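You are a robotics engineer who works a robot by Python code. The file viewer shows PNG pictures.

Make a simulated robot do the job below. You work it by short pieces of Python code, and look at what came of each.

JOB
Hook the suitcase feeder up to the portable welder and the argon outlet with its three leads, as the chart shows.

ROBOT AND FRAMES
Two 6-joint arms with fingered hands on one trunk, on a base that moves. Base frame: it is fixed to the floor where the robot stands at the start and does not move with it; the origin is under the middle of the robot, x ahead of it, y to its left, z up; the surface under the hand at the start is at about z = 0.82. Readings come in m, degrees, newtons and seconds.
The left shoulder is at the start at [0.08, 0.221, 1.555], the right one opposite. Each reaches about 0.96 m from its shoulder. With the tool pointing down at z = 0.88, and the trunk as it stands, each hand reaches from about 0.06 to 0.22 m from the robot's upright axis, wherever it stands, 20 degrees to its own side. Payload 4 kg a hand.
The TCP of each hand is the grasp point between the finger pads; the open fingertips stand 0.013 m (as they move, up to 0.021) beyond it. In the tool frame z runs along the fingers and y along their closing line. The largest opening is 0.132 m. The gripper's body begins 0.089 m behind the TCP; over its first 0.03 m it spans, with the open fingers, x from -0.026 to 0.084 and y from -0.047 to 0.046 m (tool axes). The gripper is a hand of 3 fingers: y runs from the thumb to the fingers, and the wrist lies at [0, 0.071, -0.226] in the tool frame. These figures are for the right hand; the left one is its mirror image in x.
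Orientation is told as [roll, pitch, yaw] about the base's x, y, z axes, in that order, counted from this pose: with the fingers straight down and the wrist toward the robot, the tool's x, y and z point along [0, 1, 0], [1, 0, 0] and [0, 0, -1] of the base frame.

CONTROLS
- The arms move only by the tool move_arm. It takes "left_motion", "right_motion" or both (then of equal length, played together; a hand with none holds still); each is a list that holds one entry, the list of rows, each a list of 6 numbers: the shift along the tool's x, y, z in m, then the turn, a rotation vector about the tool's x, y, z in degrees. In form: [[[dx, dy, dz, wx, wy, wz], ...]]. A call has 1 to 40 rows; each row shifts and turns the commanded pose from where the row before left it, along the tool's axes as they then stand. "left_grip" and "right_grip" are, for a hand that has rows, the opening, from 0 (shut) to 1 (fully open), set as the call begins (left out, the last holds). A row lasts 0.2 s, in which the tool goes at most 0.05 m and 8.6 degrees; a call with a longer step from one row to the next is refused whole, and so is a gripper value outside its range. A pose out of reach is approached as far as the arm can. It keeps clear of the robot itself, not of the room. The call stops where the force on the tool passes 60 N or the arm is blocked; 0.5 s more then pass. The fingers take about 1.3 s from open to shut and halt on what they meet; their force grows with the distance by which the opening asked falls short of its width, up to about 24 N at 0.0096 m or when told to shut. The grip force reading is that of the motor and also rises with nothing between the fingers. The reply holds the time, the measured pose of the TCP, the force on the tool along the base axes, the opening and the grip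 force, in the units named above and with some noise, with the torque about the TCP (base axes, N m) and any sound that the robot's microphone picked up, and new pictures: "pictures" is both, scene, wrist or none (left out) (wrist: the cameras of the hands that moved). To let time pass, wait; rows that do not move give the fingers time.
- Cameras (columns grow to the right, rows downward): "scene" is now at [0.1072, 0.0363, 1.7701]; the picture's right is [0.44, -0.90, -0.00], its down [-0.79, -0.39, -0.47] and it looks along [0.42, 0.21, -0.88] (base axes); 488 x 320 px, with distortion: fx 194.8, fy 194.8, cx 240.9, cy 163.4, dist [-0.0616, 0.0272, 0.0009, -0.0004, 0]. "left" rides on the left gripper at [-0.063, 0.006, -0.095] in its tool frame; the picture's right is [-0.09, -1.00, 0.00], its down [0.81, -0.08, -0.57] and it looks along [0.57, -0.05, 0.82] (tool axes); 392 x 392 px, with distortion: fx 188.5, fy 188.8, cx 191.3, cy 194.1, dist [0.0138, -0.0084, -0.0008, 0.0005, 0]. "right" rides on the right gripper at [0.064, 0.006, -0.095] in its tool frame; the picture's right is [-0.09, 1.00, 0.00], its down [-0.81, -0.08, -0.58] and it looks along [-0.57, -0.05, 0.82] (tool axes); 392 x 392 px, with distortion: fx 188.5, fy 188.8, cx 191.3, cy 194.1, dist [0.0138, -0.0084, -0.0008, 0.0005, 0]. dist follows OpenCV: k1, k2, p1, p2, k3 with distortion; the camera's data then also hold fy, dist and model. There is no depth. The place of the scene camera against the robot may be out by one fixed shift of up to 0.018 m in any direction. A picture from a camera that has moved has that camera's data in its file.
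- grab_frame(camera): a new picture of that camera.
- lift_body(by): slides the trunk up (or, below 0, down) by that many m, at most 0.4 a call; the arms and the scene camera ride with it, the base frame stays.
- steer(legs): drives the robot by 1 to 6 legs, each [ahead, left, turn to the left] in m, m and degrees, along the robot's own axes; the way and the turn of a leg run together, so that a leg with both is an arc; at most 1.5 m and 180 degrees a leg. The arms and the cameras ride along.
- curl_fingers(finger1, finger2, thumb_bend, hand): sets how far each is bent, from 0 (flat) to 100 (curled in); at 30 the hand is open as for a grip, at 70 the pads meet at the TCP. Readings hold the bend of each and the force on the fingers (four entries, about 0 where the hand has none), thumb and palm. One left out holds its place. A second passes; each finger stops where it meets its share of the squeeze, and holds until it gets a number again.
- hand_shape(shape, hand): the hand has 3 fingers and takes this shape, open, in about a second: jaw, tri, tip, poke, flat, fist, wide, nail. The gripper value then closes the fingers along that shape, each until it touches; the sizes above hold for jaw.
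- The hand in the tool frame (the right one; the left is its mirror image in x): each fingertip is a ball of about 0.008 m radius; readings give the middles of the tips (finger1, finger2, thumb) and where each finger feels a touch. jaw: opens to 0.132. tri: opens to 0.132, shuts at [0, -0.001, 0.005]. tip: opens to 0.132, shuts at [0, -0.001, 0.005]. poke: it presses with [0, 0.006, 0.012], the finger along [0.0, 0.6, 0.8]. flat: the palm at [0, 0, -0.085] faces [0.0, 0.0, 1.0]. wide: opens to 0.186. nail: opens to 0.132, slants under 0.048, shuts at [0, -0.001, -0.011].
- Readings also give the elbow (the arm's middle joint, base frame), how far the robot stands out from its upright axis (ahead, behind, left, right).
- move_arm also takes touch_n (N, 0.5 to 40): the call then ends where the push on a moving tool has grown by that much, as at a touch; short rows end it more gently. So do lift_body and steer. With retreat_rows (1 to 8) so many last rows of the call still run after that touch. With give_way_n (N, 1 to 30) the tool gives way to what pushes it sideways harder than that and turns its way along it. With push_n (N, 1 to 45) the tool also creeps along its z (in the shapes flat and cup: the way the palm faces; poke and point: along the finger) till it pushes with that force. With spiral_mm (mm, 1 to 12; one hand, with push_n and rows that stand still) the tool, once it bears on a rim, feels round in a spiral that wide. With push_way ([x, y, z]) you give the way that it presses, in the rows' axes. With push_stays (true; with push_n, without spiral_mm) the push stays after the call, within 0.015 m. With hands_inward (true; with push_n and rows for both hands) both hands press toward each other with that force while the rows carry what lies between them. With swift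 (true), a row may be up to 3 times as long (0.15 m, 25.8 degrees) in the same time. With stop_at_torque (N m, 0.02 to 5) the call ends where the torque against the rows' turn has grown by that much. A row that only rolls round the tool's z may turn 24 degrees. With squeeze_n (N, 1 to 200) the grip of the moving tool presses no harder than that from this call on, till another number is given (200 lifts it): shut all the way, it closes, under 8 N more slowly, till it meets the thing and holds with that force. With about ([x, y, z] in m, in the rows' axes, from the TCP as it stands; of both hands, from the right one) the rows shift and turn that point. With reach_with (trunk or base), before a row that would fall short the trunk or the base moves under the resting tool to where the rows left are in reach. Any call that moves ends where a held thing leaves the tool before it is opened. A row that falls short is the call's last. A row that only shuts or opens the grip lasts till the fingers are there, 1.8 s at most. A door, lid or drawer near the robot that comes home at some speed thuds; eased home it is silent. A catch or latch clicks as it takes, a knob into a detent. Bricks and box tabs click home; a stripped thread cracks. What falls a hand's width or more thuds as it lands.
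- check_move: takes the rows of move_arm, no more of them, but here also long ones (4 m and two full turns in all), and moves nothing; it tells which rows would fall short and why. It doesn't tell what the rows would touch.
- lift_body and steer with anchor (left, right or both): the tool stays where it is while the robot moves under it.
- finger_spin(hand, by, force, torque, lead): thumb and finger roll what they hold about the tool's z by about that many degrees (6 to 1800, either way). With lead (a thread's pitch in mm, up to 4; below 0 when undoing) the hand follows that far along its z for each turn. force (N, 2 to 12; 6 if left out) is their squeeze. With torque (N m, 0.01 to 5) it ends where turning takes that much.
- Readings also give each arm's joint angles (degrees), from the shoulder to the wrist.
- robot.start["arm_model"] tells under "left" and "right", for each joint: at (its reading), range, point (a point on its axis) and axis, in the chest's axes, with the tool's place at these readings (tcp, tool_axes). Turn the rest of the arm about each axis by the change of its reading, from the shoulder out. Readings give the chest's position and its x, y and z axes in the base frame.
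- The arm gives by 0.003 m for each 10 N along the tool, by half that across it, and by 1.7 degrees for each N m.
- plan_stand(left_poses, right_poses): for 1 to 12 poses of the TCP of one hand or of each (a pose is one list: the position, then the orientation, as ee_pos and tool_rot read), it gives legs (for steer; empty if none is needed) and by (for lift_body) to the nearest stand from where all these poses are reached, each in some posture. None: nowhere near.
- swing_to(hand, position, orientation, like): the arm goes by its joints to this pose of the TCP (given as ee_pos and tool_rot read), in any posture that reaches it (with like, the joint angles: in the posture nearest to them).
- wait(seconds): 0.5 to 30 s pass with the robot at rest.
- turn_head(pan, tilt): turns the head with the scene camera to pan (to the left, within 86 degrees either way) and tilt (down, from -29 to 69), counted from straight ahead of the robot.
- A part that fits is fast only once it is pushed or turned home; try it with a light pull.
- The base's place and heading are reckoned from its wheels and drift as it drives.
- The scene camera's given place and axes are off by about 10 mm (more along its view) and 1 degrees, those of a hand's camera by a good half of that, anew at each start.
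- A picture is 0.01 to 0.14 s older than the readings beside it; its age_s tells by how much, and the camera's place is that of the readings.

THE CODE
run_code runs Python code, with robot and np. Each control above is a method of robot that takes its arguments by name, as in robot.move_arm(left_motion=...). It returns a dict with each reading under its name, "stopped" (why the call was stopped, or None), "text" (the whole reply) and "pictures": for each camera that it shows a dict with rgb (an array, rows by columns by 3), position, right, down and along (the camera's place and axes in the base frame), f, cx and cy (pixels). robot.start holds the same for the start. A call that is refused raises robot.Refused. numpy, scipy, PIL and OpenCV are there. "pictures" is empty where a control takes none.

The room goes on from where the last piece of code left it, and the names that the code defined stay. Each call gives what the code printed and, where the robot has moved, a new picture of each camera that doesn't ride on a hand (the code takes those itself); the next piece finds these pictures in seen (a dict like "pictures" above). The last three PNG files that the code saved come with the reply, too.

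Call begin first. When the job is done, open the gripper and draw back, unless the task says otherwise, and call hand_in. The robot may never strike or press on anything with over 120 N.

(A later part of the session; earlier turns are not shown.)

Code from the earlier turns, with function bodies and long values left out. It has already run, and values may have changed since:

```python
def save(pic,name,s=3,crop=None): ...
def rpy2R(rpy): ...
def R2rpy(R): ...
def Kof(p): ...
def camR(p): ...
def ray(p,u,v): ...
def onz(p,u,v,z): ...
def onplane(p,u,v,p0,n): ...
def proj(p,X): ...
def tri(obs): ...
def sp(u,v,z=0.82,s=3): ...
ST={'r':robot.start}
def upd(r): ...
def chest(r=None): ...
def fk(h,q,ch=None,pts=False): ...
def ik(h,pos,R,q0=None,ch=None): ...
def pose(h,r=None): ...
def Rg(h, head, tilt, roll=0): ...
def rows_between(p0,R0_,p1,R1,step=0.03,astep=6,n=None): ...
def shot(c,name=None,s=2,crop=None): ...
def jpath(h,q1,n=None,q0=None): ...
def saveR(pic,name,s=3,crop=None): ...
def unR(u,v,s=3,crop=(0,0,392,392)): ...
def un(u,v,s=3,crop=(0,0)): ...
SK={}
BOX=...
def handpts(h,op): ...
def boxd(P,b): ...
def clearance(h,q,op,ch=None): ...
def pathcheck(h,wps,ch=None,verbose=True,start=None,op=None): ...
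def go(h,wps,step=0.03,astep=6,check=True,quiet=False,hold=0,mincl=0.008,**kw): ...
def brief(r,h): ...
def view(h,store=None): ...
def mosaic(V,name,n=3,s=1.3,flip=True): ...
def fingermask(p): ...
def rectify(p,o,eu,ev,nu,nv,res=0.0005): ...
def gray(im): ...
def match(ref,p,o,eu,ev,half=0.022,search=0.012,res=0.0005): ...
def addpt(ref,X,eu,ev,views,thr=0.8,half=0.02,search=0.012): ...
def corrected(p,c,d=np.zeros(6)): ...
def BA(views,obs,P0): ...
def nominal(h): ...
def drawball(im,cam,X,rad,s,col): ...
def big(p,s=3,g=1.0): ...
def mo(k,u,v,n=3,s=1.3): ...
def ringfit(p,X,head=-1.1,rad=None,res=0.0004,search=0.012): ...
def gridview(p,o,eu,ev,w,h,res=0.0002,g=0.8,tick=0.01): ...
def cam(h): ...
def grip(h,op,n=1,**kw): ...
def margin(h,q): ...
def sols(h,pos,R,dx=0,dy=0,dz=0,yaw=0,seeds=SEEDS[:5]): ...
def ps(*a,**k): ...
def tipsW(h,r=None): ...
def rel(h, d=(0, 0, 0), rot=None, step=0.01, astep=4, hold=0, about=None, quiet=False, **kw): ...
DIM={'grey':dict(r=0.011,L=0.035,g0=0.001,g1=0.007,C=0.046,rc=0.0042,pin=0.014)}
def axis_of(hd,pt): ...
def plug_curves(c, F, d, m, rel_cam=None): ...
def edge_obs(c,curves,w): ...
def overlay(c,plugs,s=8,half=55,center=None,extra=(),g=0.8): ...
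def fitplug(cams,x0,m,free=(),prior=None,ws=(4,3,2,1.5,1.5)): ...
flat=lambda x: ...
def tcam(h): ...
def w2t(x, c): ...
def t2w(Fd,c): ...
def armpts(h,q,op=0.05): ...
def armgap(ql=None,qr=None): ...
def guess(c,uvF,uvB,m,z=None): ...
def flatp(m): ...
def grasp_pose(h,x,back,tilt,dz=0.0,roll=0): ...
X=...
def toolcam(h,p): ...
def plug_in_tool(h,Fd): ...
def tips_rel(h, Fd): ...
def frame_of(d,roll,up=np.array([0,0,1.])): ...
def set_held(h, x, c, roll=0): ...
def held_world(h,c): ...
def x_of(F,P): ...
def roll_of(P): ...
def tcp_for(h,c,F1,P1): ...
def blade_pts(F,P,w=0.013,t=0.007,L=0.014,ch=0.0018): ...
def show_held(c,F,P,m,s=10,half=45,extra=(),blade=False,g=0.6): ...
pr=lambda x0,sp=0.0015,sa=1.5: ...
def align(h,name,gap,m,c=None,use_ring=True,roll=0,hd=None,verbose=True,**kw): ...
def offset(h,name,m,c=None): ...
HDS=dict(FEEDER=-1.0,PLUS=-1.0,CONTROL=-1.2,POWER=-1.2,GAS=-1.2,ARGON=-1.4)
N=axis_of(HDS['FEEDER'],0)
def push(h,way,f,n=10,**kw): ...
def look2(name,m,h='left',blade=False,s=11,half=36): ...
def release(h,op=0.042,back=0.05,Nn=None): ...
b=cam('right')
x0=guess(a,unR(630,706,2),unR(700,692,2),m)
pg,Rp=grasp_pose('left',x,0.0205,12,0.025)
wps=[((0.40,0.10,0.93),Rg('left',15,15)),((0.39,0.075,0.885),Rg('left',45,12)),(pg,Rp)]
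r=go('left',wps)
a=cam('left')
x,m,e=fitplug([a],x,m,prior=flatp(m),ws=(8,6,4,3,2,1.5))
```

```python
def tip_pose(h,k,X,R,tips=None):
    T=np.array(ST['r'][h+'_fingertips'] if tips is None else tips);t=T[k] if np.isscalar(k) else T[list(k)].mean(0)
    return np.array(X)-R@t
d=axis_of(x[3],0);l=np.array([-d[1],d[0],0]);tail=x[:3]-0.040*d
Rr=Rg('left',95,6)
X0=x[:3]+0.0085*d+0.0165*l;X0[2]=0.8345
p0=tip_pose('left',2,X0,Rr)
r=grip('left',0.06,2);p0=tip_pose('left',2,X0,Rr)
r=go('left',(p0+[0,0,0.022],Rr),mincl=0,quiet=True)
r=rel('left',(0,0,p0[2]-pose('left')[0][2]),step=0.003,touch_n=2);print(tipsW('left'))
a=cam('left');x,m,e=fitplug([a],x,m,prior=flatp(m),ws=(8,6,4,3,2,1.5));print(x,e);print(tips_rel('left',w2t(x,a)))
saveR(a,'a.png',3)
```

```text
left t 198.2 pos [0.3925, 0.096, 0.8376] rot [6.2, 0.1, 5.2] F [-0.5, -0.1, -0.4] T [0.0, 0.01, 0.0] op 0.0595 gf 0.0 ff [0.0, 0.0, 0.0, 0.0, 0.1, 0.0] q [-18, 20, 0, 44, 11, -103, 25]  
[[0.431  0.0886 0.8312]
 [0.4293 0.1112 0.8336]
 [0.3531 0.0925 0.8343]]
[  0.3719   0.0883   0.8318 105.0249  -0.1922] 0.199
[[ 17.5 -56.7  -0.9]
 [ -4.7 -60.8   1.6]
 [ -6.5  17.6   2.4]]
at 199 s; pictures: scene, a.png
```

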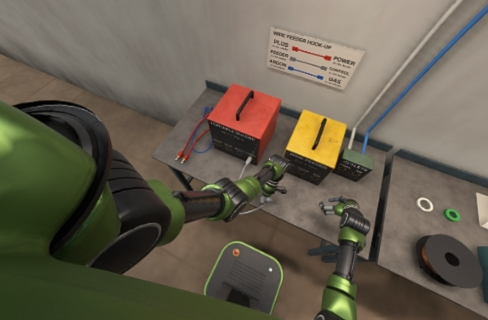

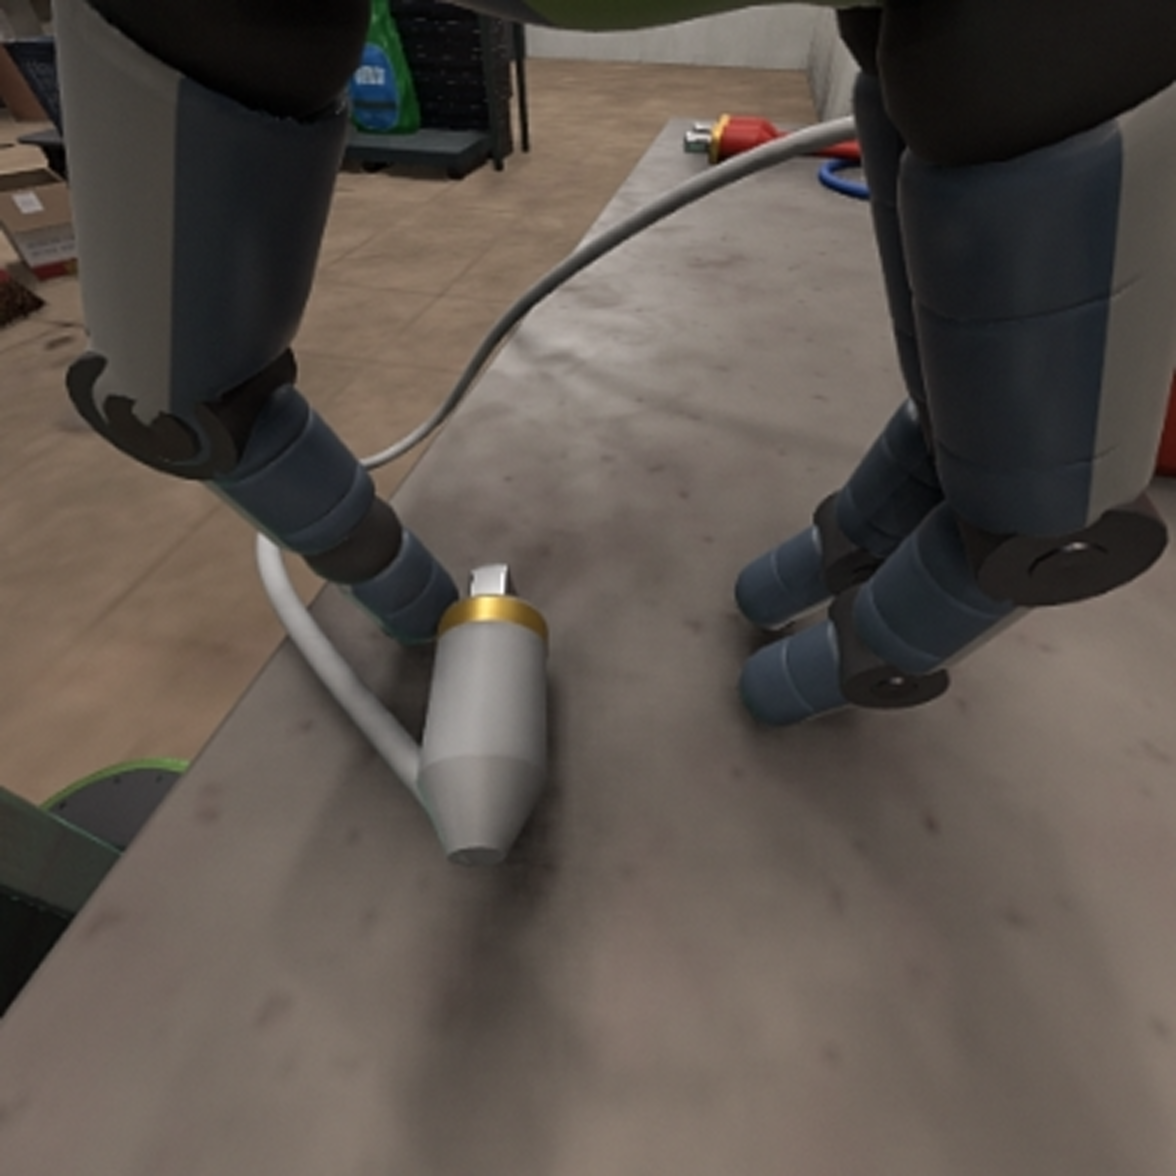

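```python
r=rel('left',(0.005,0,0.001),step=0.002,quiet=True)
piv=x[:3]-0.033*axis_of(x[3],0)
for i in range(3): r=rel('left',(0.002,0,0),rot=(0,0,-15),about=piv,step=0.004,astep=3,quiet=True);piv=piv+[0.002,0,0]
brief(r,'left')
a=cam('left');saveR(a,'a.png',3)
```

```text
left t 204.3 pos [0.4266, 0.0714, 0.8389] rot [6.0, -0.1, -40.2] F [-0.2, 0.2, 1.0] T [0.02, 0.02, -0.02] op 0.0596 gf 0.0 ff [0.0, 0.0, 0.0, 0.0, 0.1, 0.1] q [-26, 27, 0, 33, -14, -98, -9]
at 205 s; pictures: scene, a.png
```

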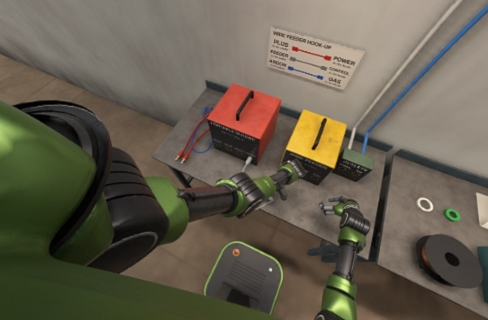

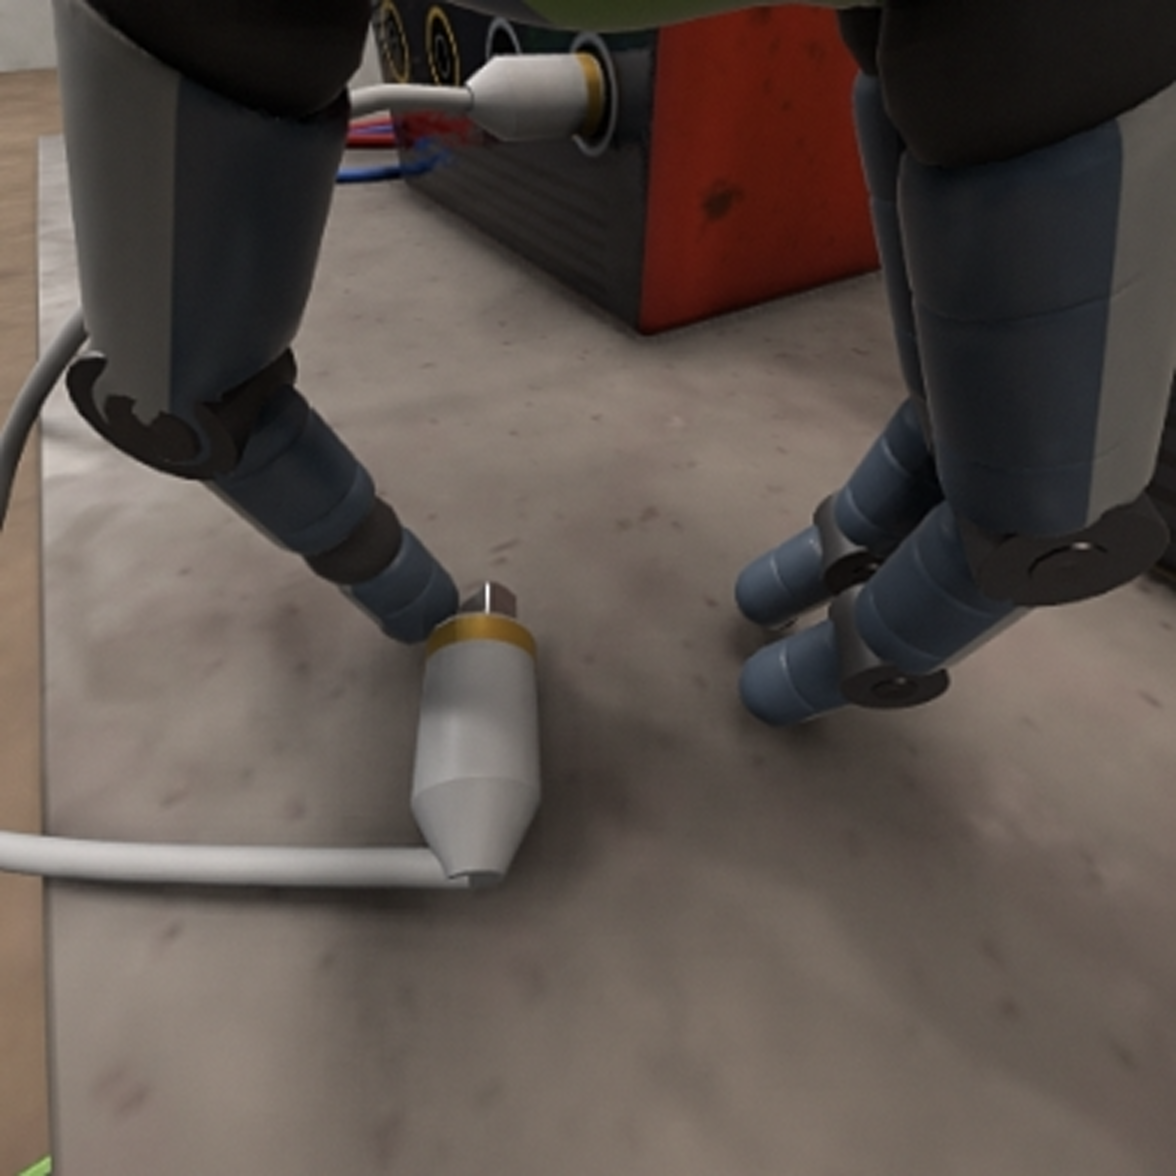

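```python
x0=guess(a,unR(482,650),unR(476,872),m);print(x0)
x,m,e=fitplug([a],x0,m,prior=flatp(m),ws=(6,4,3,2,1.5));print(x,e)
b=cam('right')
save(np.hstack([show_held(a,x[:3],frame_of(axis_of(*x[3:]),rl),m,12,30,blade=True) for rl in(120,135)]),'a.png',1)
```

```text
[ 0.4043  0.0771  0.8325 62.278   0.    ]
[ 0.4051  0.0797  0.8316 62.6543 -0.2242] 0.209
at 205 s; pictures: scene, a.png
```

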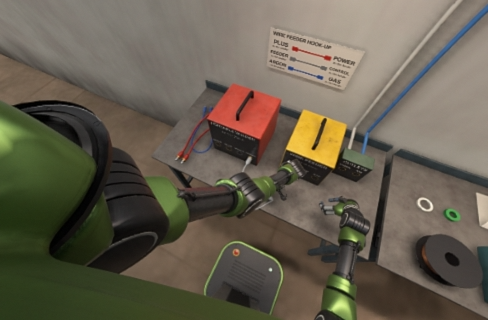

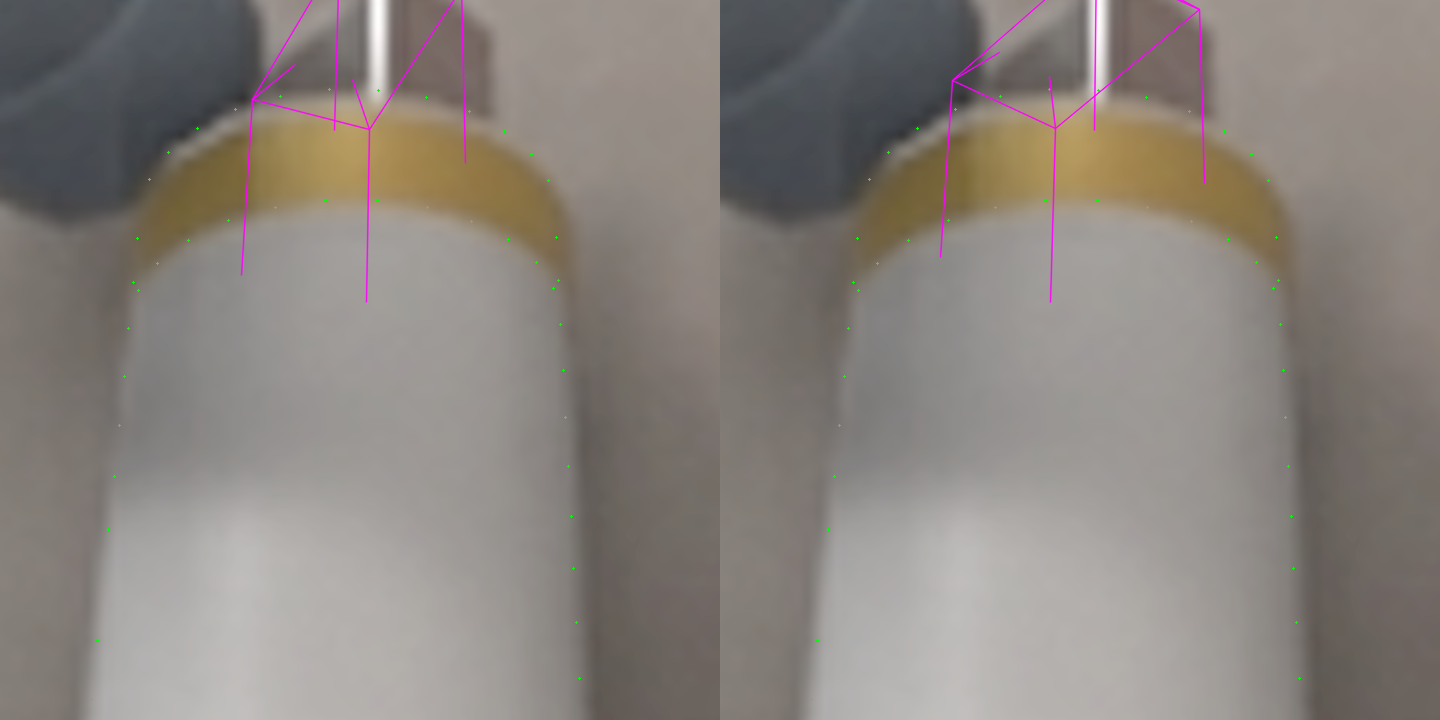

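```python
d=axis_of(x[3],0);l=np.array([-d[1],d[0],0])
r=rel('left',0.003*l,quiet=True);r=rel('left',(0,0,0.03),step=0.008,quiet=True)
Rr=Rg('left',x[3],0)
X0=x[:3]-0.017*d+0.004*l;X0[2]=0.86
p0=tip_pose('left',(0,1),X0,Rr)
r=go('left',(p0,Rr),mincl=0,step=0.015)
r=rel('left',(0,0,-0.016),step=0.0015,touch_n=1.5);print(tipsW('left'))
a=cam('left');saveR(a,'a.png',3)
```

```text
left t 208.6 pos [0.3606, 0.0833, 0.8654] rot [0.5, 0.3, -27.3] F [0.3, 0.1, -0.5] T [0.0, 0.03, 0.01] op 0.0596 gf 0.0 ff [0.1, 0.1, 0.0, 0.1, 0.0, 0.1] q [-24, 11, 0, 63, -3, -114, -4]  
left t 210.6 pos [0.3603, 0.0827, 0.8557] rot [0.5, 0.4, -27.3] F [0.2, -0.1, 0.1] T [0.02, -0.03, 0.0] op 0.0596 gf 0.0 ff [0.4, 0.1, 0.0, 0.1, 0.1, 0.0] q [-24, 12, 0, 60, -3, -112, -4] STOP stopped in row 8 (left hand): the force on the tool changed by as much as was asked; the commanded pose now lies on the row's line, as far along as the tool got
   >> stopped in row 8 (left hand): the force on the tool changed by as much as was asked; the commanded pose now lies on the row's line, as far along as the tool got
[[0.3885 0.0552 0.8502]
 [0.3992 0.0754 0.8503]
 [0.325  0.1006 0.8526]]
at 211 s; pictures: scene, a.png
```

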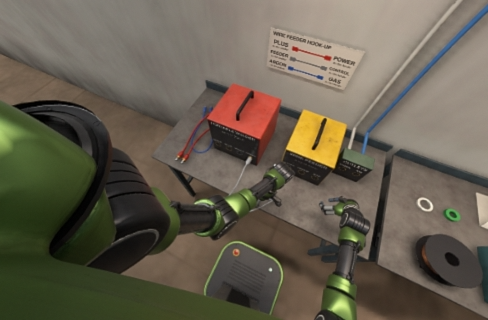

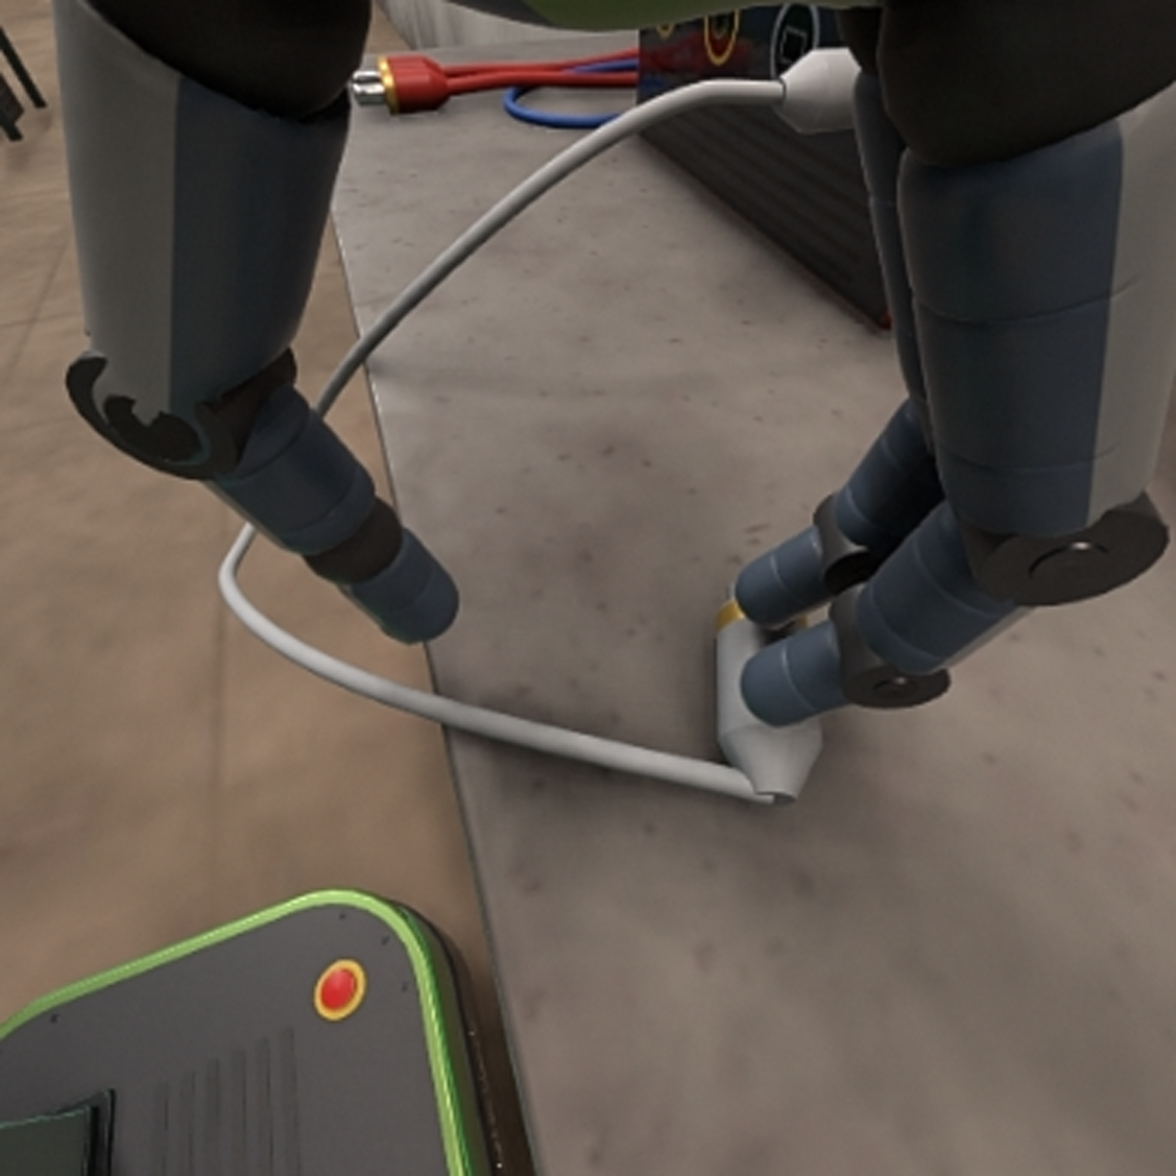

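```python
r=rel('left',-0.015*l,step=0.0015,push_n=2.5)
r=rel('left',(0,0,0.008),step=0.003,quiet=True)
r=rel('left',-0.028*l+[0,0,0.004],step=0.01,quiet=True)
a=cam('left');x1=x.copy();x1[:3]-=0.0085*l
x,m,e=fitplug([a],x1,m,prior=flatp(m),ws=(8,6,4,3,2,1.5));print(x,e);print(tips_rel('left',w2t(x,a)))
save(show_held(a,x[:3],frame_of(axis_of(*x[3:]),0),m,8,60,blade=True),'a.png',1)
```

```text
left t 213.7 pos [0.3746, 0.0763, 0.8538] rot [0.5, 0.4, -27.3] F [-0.1, 0.3, -0.3] T [-0.01, -0.01, 0.03] op 0.0596 gf 0.0 ff [0.0, 0.0, 0.1, 0.0, 0.0, 0.1] q [-24, 15, 0, 55, -3, -110, -3]  
[ 0.4092  0.0782  0.8316 61.4072 -0.0497] 0.067
[[ 29.9 -35.9  30.2]
 [  6.  -35.8  30.5]
 [ 19.4  41.4  32.7]]
at 216 s; pictures: scene, a.png
```

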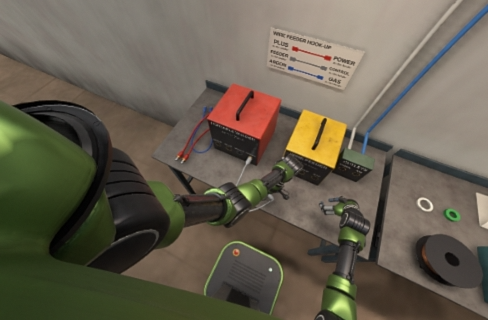

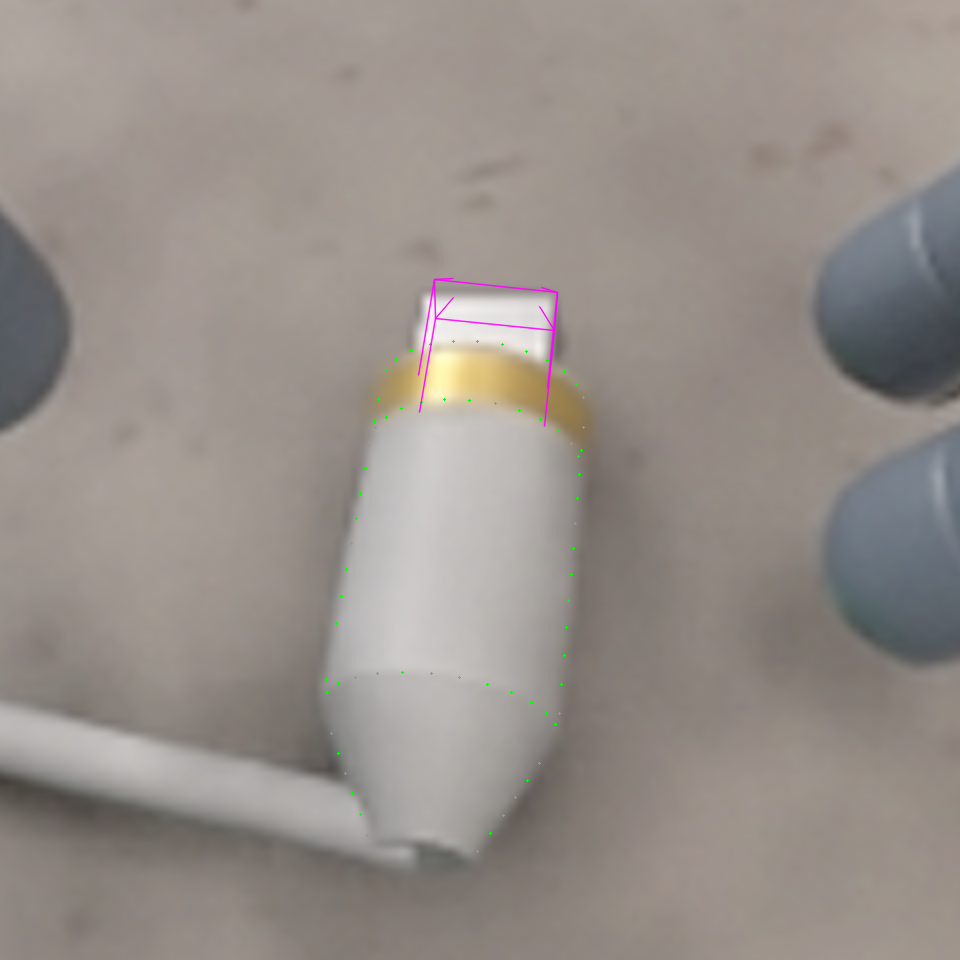

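```python
def refit(h,x,m,ws=(6,4,3,2,1.5),prior=None):
    c=cam(h);x,_,e=fitplug([c],x,m,prior=prior or flatp(m),ws=ws);return x,c,e
def center_on(h,x,c,m,back,up=None,**kw):
    t=tips_rel(h,w2t(x,c))/1000;d=axis_of(x[3],0);l=np.array([-d[1],d[0],0])
    bk=(t[0,0]+t[1,0])/2;lf=((t[0,1]+t[1,1])/2+t[2,1])/2;u=((t[0,2]+t[1,2])/2+t[2,2])/2
    dv=(bk-back)*d-lf*l+([0,0,up-u] if up is not None else 0)
    return rel(h,dv,step=0.004,quiet=True,**kw)
def approach(h,x,m,back,tilt,op,roll=0,hover=0.022):
    pg,Rp=grasp_pose(h,x,back,tilt,hover,roll)
    go(h,(pg,Rp),grip=op/0.132,mincl=0,step=0.015,astep=5,quiet=True,hold=2)
    x,c,e=refit(h,x,m,ws=(8,6,4,3,2,1.5));print(x,e,tips_rel(h,w2t(x,c)).tolist())
    center_on(h,x,c,m,back,up=0.008,touch_n=3)
    x,c,e=refit(h,x,m);print(x,e,tips_rel(h,w2t(x,c)).tolist())
    center_on(h,x,c,m,back)
    r=rel(h,(0,0,-0.016),step=0.0015,touch_n=2,quiet=True);print(tipsW(h)[:,2])
    x,c,e=refit(h,x,m);print(x,e,tips_rel(h,w2t(x,c)).tolist())
    return x,c
x,a=approach('left',x,m,0.0212,10,0.034,roll=-2)
save(show_held(a,x[:3],frame_of(axis_of(*x[3:]),0),m,8,60,blade=True),'a.png',1)
```

```text
[ 0.4102  0.078   0.8314 61.7577 -0.0304] 0.209 [[35.5, -24.1, 20.6], [12.1, -23.6, 25.0], [23.9, 26.2, 21.8]]
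[ 0.4102  0.0772  0.8317 60.8512 -0.1112] 0.157 [[31.4, -25.3, 5.0], [8.0, -24.5, 9.3], [20.6, 25.1, 6.2]]
left t 222.5 pos [0.3987, 0.0577, 0.8367] rot [9.7, -2.2, -28.4] F [-0.3, -0.5, -0.3] T [-0.01, -0.01, 0.03] op 0.0343 gf 0.0 ff [0.0, 0.0, 0.0, 0.0, 0.0, 0.1] q [-29, 22, 0, 42, -7, -102, 6] STOP stopped in row 8 (left hand): the force on the tool changed by as much as was asked; the commanded pose now lies on the row's line, as far along as the tool got
   >> stopped in row 8 (left hand): the force on the tool changed by as much as was asked; the commanded pose now lies on the row's line, as far along as the tool got
[0.8306 0.8349 0.8317]
[ 0.4098  0.0771  0.8313 61.0403 -0.0559] 0.209 [[34.0, -24.2, -1.0], [10.6, -23.4, 3.3], [22.5, 27.2, 0.2]]
at 223 s; pictures: scene, a.png
```

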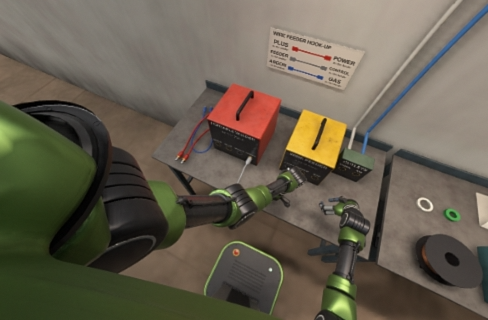

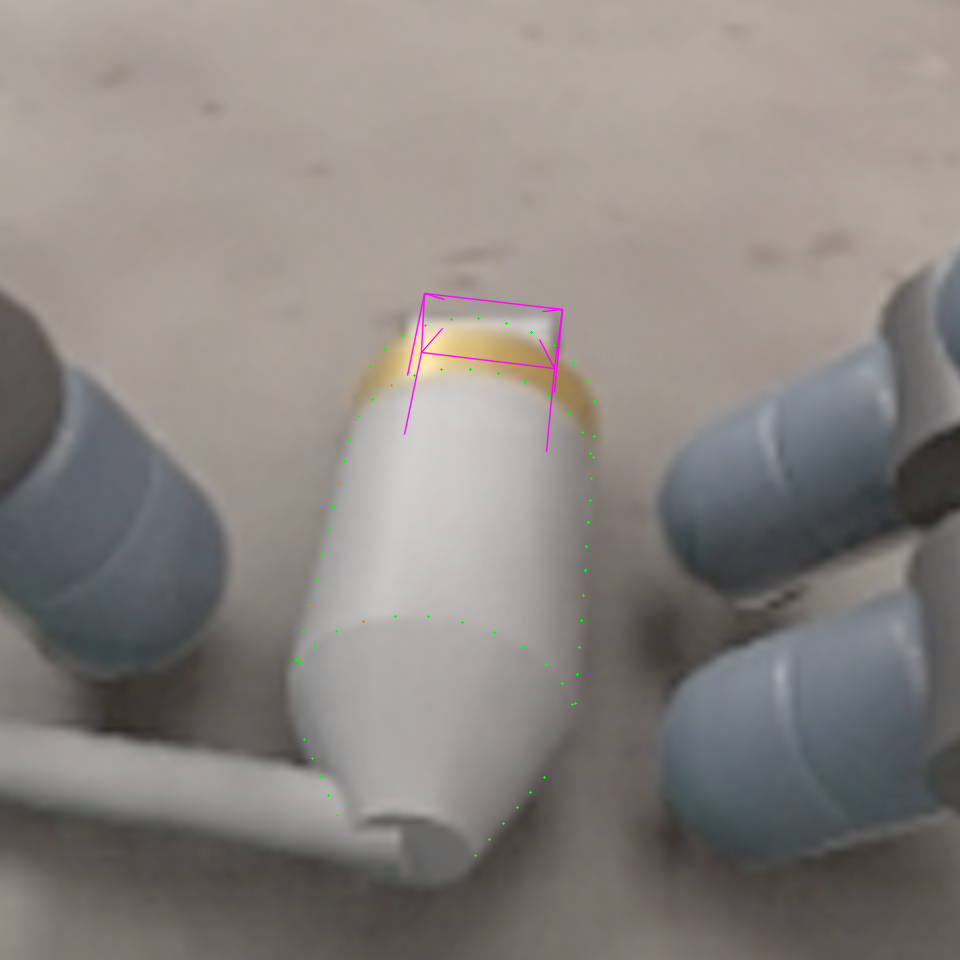

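```python
def close_and_check(h,x,m,roll=0):
    r=grip(h,0,5);brief(r,h)
    x,c,e=refit(h,x,m);print(x,e,tips_rel(h,w2t(x,c)).tolist())
    set_held(h,x,c,roll);return x,c
def must(r):
    if r['stopped'] or 'out of reach' in r['text']: raise RuntimeError('stopped: %s'%r['stopped'])
    return r
r=rel('left',0.0008*axis_of(x[3],0),quiet=True)
x,a=close_and_check('left',x,m,roll=-8)
must(rel('left',(0,0,0.025),step=0.005))
a=cam('left');F,P=held_world('left',a)
tgt=tcp_for('left',a,(0.49,0.02,0.895),frame_of(axis_of(-35,0),0))
pathcheck('left',[tgt]);print(armgap(ql=ST['end'][2]))
must(go('left',[tgt],step=0.012,astep=4))
a=cam('left');b=cam('right');F,P=held_world('left',a);saveR(b,'b.png',3)
save(np.hstack([show_held(c,F,P,m,11,36,blade=True) for c in(a,b)]),'a.png',1)
```

```text
left t 225.6 pos [0.399, 0.0593, 0.8366] rot [9.7, -2.2, -28.3] F [-0.2, 0.1, -0.3] T [-0.03, 0.0, -0.02] op 0.0187 gf 24.1 ff [11.0, 10.4, 0.0, 0.0, 21.7, 0.0] q [-29, 22, 0, 42, -7, -102, 5]  
[ 0.4121  0.0787  0.8314 61.8492 -0.1494] 0.22 [[33.9, -16.3, -1.4], [9.9, -17.0, 3.6], [22.2, 16.7, 1.9]]
left t 227.7 pos [0.3979, 0.0583, 0.8619] rot [9.7, -2.2, -28.4] F [0.2, 0.2, -0.7] T [-0.02, -0.01, 0.01] op 0.019 gf 24.3 ff [11.8, 11.0, 0.0, 0.0, 23.2, 0.0] q [-29, 18, 0, 52, -7, -108, 4]  
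  wp [0.4736 0.0336 0.9011] [-34.  11.   0.  68. -48. -73. -76.] err 0.0000 margin 7.6 {'feeder': 0.04, 'table': 0.026}
0.13322068312682817
left t 233.6 pos [0.4735, 0.0334, 0.9009] rot [9.4, 5.8, -125.0] F [-1.2, -0.2, -0.9] T [0.0, -0.01, 0.01] op 0.0178 gf 23.6 ff [11.1, 10.1, 0.0, 0.0, 21.6, 0.1] q [-34, 10, 0, 68, -48, -74, -76]
at 235 s; pictures: scene, b.png, a.png
```

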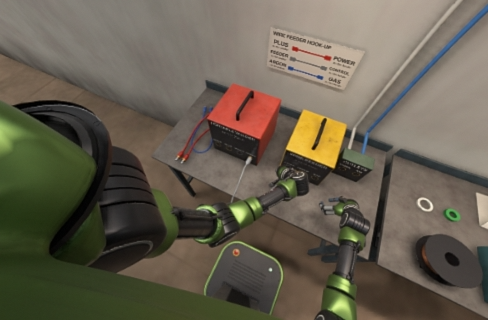

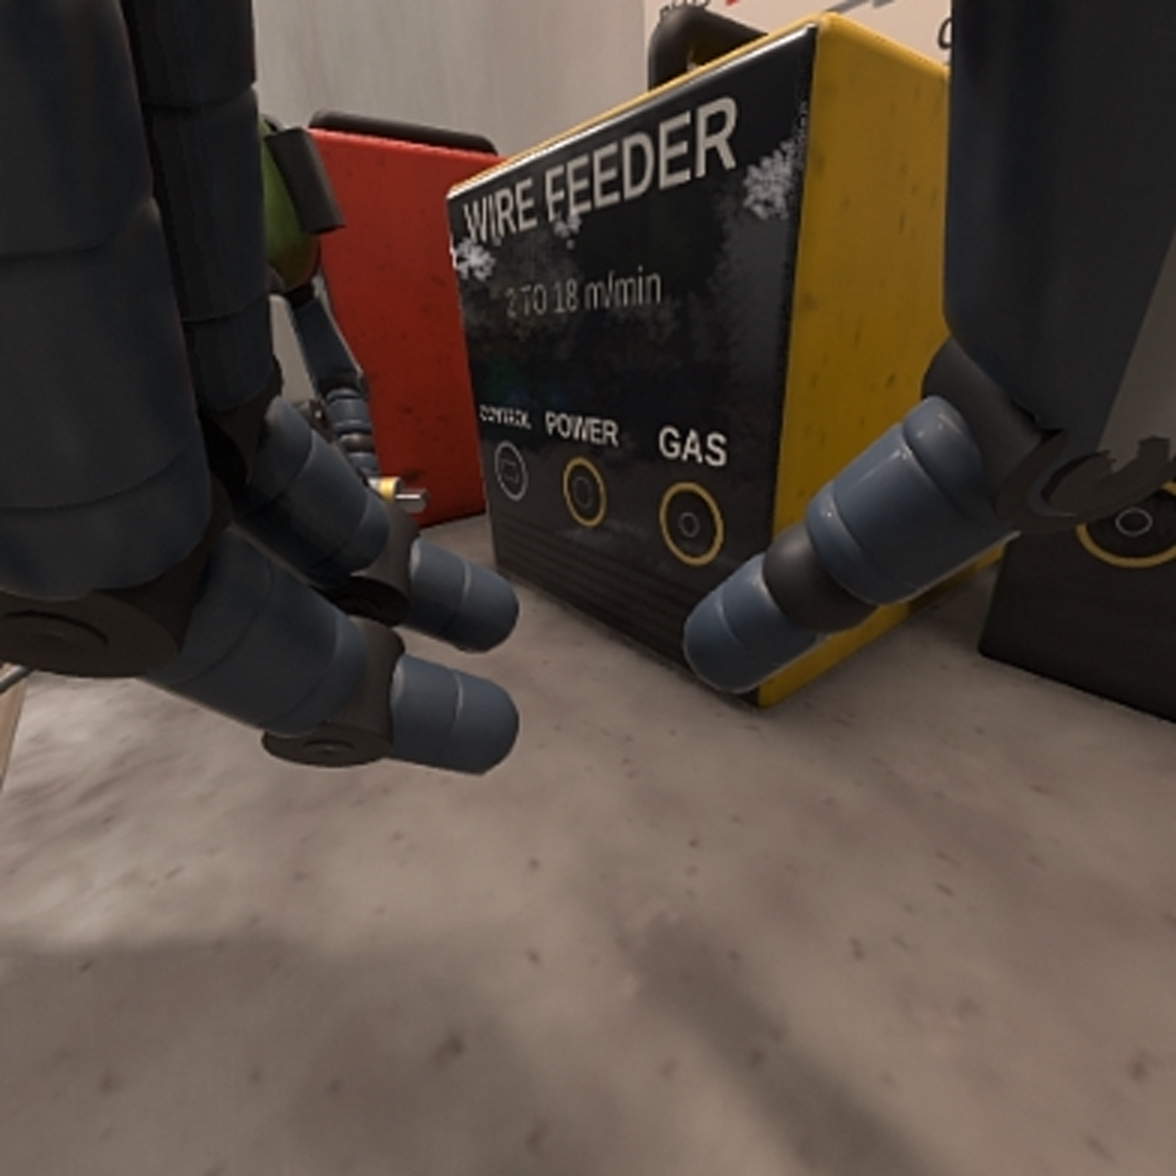

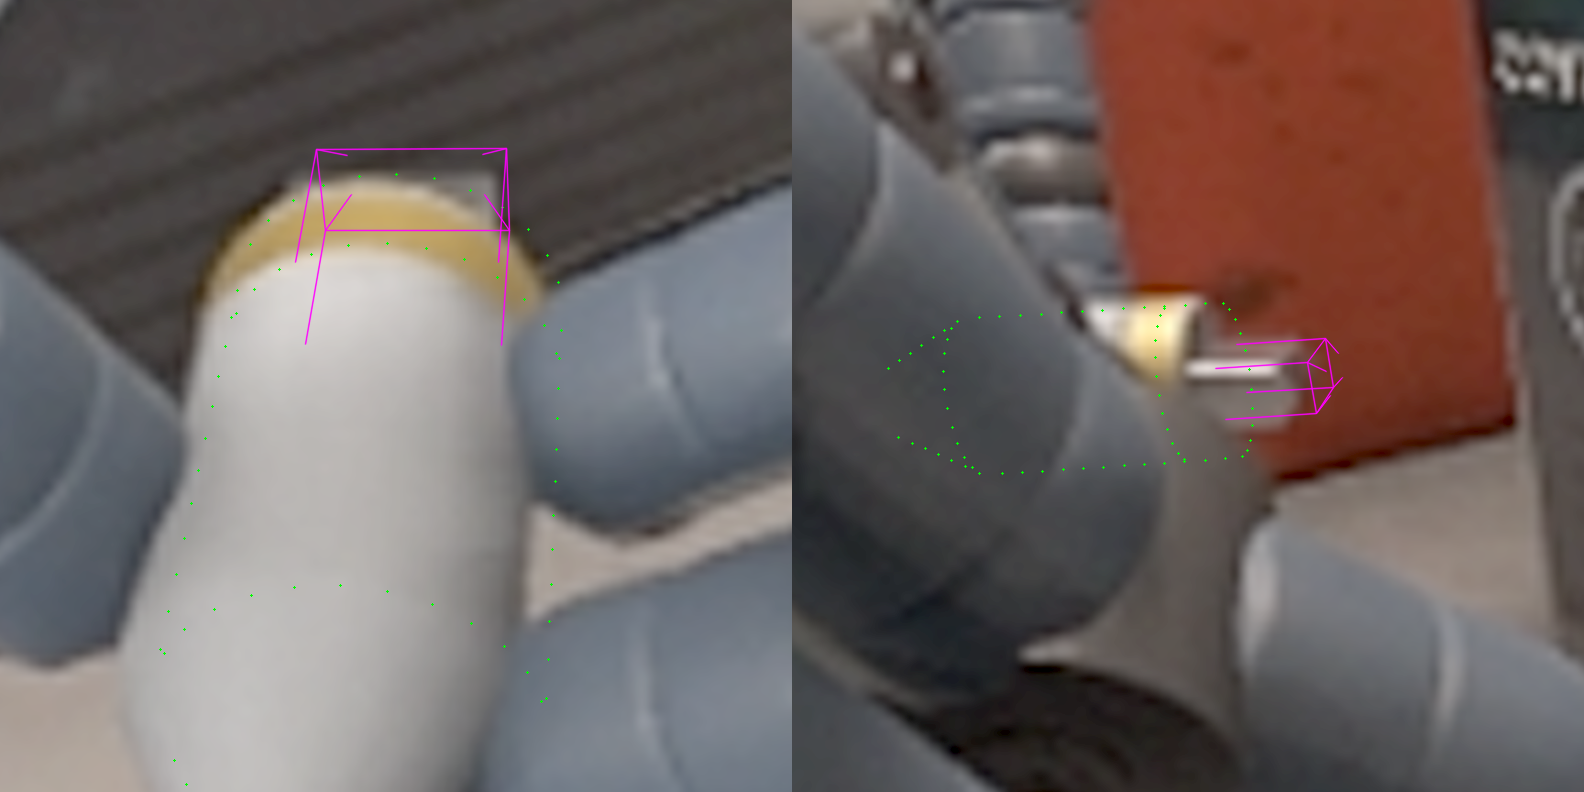

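```python
def refit_held(h,m,cams=None,sp=0.002,sa=2.0,ws=(5,4,3,2,1.5),sray=0.0006):
    cams=cams or [cam(h)];c=cams[0];F,P=held_world(h,c);x0=x_of(F,P);rl=roll_of(P)
    v=F-c['position'];v/=np.linalg.norm(v)
    prior=lambda x:np.r_[(x[:3]-x0[:3])/sp,(x[:3]-x0[:3])@v/sray,(x[3]-x0[3])/(2*sa),(x[4]-x0[4])/(sa/2)]
    x,_,e=fitplug(cams,x0,m,prior=prior,ws=ws);print('held change mm',((x[:3]-x0[:3])*1000).round(1),'deg',(x[3:]-x0[3:]).round(1),e)
    set_held(h,x,c,rl);return c
a=refit_held('left',m,[a])
r=go('right',[((0.50,-0.13,0.89),Rg('right',72,35))],grip=0.06/0.132);print(armgap())
r=align('left','CONTROL',0.02,m,use_ring=False)
a=refit_held('left',m);a,f=offset('left','CONTROL',m,a)
a,b=look2('CONTROL',m,blade=True,half=40,s=10);fb=ringfit(b,SK['CONTROL'],rad=0.0155);print(fb)
X,e=tri([(a,*proj(a,ringfit(a,SK['CONTROL'],rad=0.0155)[1])[0]),(b,*proj(b,fb[1])[0])]);print(X,e)
```

```text
held change mm [ 0.6  1.5 -0.4] deg [ 0.2 -1.7] 0.203
  wp [ 0.5  -0.13  0.89] [   1.    1.    0.   72.   31.  -27. -172.] err 0.0007 margin 0.0 {'feeder': 0.007, 'table': 0.046}
Traceback (most recent call last):
  File "code63", line 9, in <module>
    r=go('right',[((0.50,-0.13,0.89),Rg('right',72,35))],grip=0.06/0.132);print(armgap())
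  File "code13", line 37, in go
    pathcheck(h,wps,op=op); raise RuntimeError('path not ok')
                            ^^^^^^^^^^^^^^^^^^^^^^^^^^^^^^^^^
RuntimeError: path not ok
at 235 s; pictures: none, as the robot has not moved
```

```python
r=go('right',[((0.475,-0.125,0.895),Rg('right',62,33))],grip=0.06/0.132);print(armgap())
r=align('left','CONTROL',0.02,m,use_ring=False)
a=refit_held('left',m);a,f=offset('left','CONTROL',m,a)
a,b=look2('CONTROL',m,blade=True,half=40,s=10);fb=ringfit(b,SK['CONTROL'],rad=0.0155);print(fb)
X,e=tri([(a,*proj(a,ringfit(a,SK['CONTROL'],rad=0.0155)[1])[0]),(b,*proj(b,fb[1])[0])]);print(X,e)
```

```text
right t 235.8 pos [0.4768, -0.1266, 0.8948] rot [-33.0, 0.1, 151.9] F [-0.5, -0.8, 0.2] T [-0.02, 0.0, -0.01] op 0.0592 gf 0.1 ff [0.1, 0.0, 0.0, 0.0, 0.0, 0.0] q [-3, -5, 0, 81, 3, -25, -138]  
0.0867855895586954
ring 0.68 [0.5612 0.0332 0.8965] plug [  0.4943   0.0201   0.895  -34.4651  -1.9355] roll 0.0
left t 240.1 pos [0.5037, 0.0351, 0.8995] rot [11.4, 5.5, -91.8] F [0.1, 0.5, 0.2] T [-0.02, 0.0, -0.02] op 0.0178 gf 23.7 ff [10.9, 9.9, 0.0, 0.0, 21.6, 0.1] q [-33, 25, 0, 46, -44, -90, -48]  
held change mm [-0.5 -0.  -0. ] deg [-0.2 -0.7] 0.211
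ring score 0.51 tip - ring (along,left,up) mm [-20.3   0.3  -2.6] tip - map [-20.3  -1.4  -2.3] axis [-1.8 -0.8] roll -0.2
tip - map [-20.3  -1.4  -2.2] axis [-1.8 -0.8] roll -0.2
(0.7649381756782532, array([0.5612, 0.0305, 0.8951]), 0.0155)
[0.5628 0.0333 0.8948] [0.0002, 0.0002]
at 242 s; pictures: scene, a.png
```

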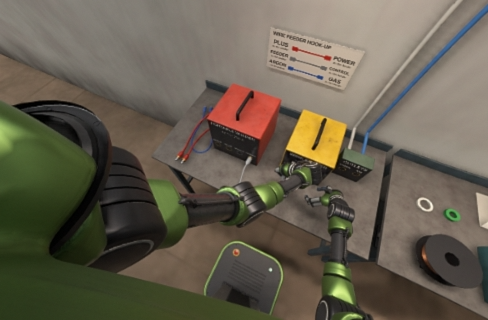

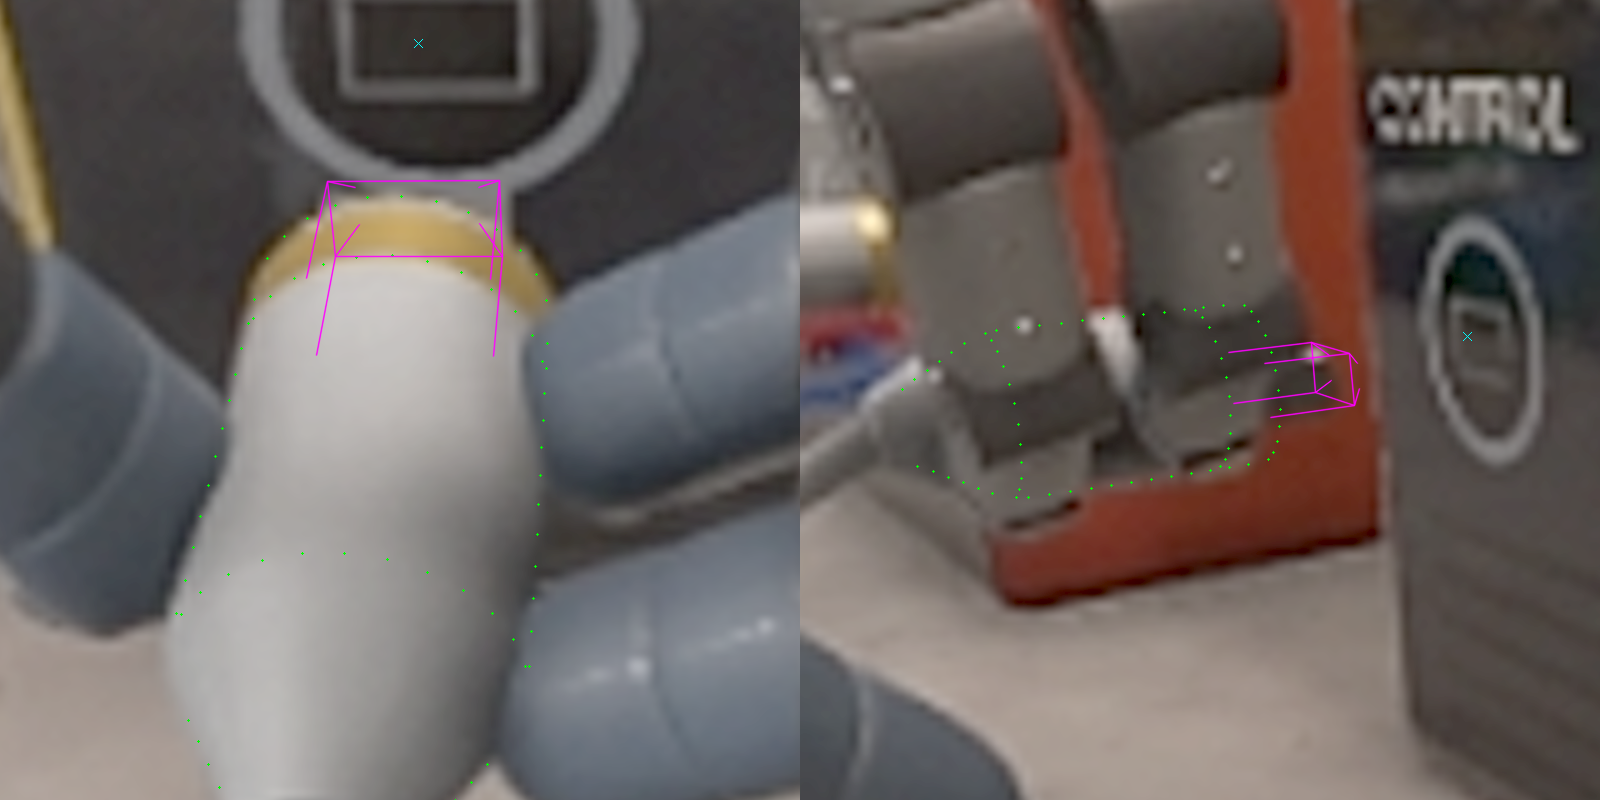

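```python
def shift_map(d):
    d=np.array(d,float)
    for k in SK: SK[k]=SK[k]+d
    for k in BOX:
        BOX[k]=list(np.array(BOX[k])+np.repeat(d,2))
shift_map((0.0016,-0.0014,0))
F,P=held_world('left',a);xx=x_of(F,P);xx[3]-=1.0;xx[1]-=0.0003;set_held('left',xx,a,roll_of(P))
r=align('left','CONTROL',0.008,m,c=a)
a,f=offset('left','CONTROL',m);F,P=held_world('left',a)
save(show_held(a,F,P,m,10,45,blade=True,extra=[f[1]]),'b.png',1)
N=axis_of(HDS['CONTROL'],0)
if f[0]>0.2:
    T=F+m['pin']*P[:,0];e=f[1]-T;e-=N*(e@N);print(e)
    if 0.0005<np.linalg.norm(e)<0.004: r=rel('left',e,quiet=True)
r=rel('left',0.02*N,step=0.0015,touch_n=4)
a,b=look2('CONTROL',m,blade=True,half=40,s=10)
```

```text
ring 0.54 [0.5628 0.0332 0.8951] plug [ 0.5269  0.0339  0.8935 -2.7993 -0.8364] roll -0.2
left t 242.6 pos [0.5172, 0.0355, 0.9006] rot [12.3, 5.6, -90.1] F [-0.3, 0.9, -0.2] T [-0.01, -0.01, 0.0] op 0.0178 gf 24.2 ff [10.9, 10.0, 0.1, 0.0, 21.3, 0.0] q [-32, 28, 0, 41, -44, -89, -45]  
ring score 0.27 tip - ring (along,left,up) mm [-9.   0.  -0.2] tip - map [-9.  -1.2  0. ] axis [-1.2  0.2] roll -0.1
[-0.     -0.      0.0002]
left t 246.4 pos [0.5325, 0.0346, 0.9] rot [12.3, 5.6, -90.1] F [0.4, 0.6, -0.6] T [-0.03, 0.03, -0.01] op 0.0178 gf 24.2 ff [10.7, 10.1, 0.0, 0.0, 21.7, 0.0] q [-32, 33, 0, 33, -44, -86, -43] STOP stopped in row 14 (left hand): the force on the tool changed by as much as was asked; the commanded pose now lies on the row's line, as far along as the tool got
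   >> stopped in row 14 (left hand): the force on the tool changed by as much as was asked; the commanded pose now lies on the row's line, as far along as the tool got
tip - map [ 7.9 -0.7  0.4] axis [-1.2  0.2] roll -0.1
at 247 s; pictures: scene, b.png, a.png
```

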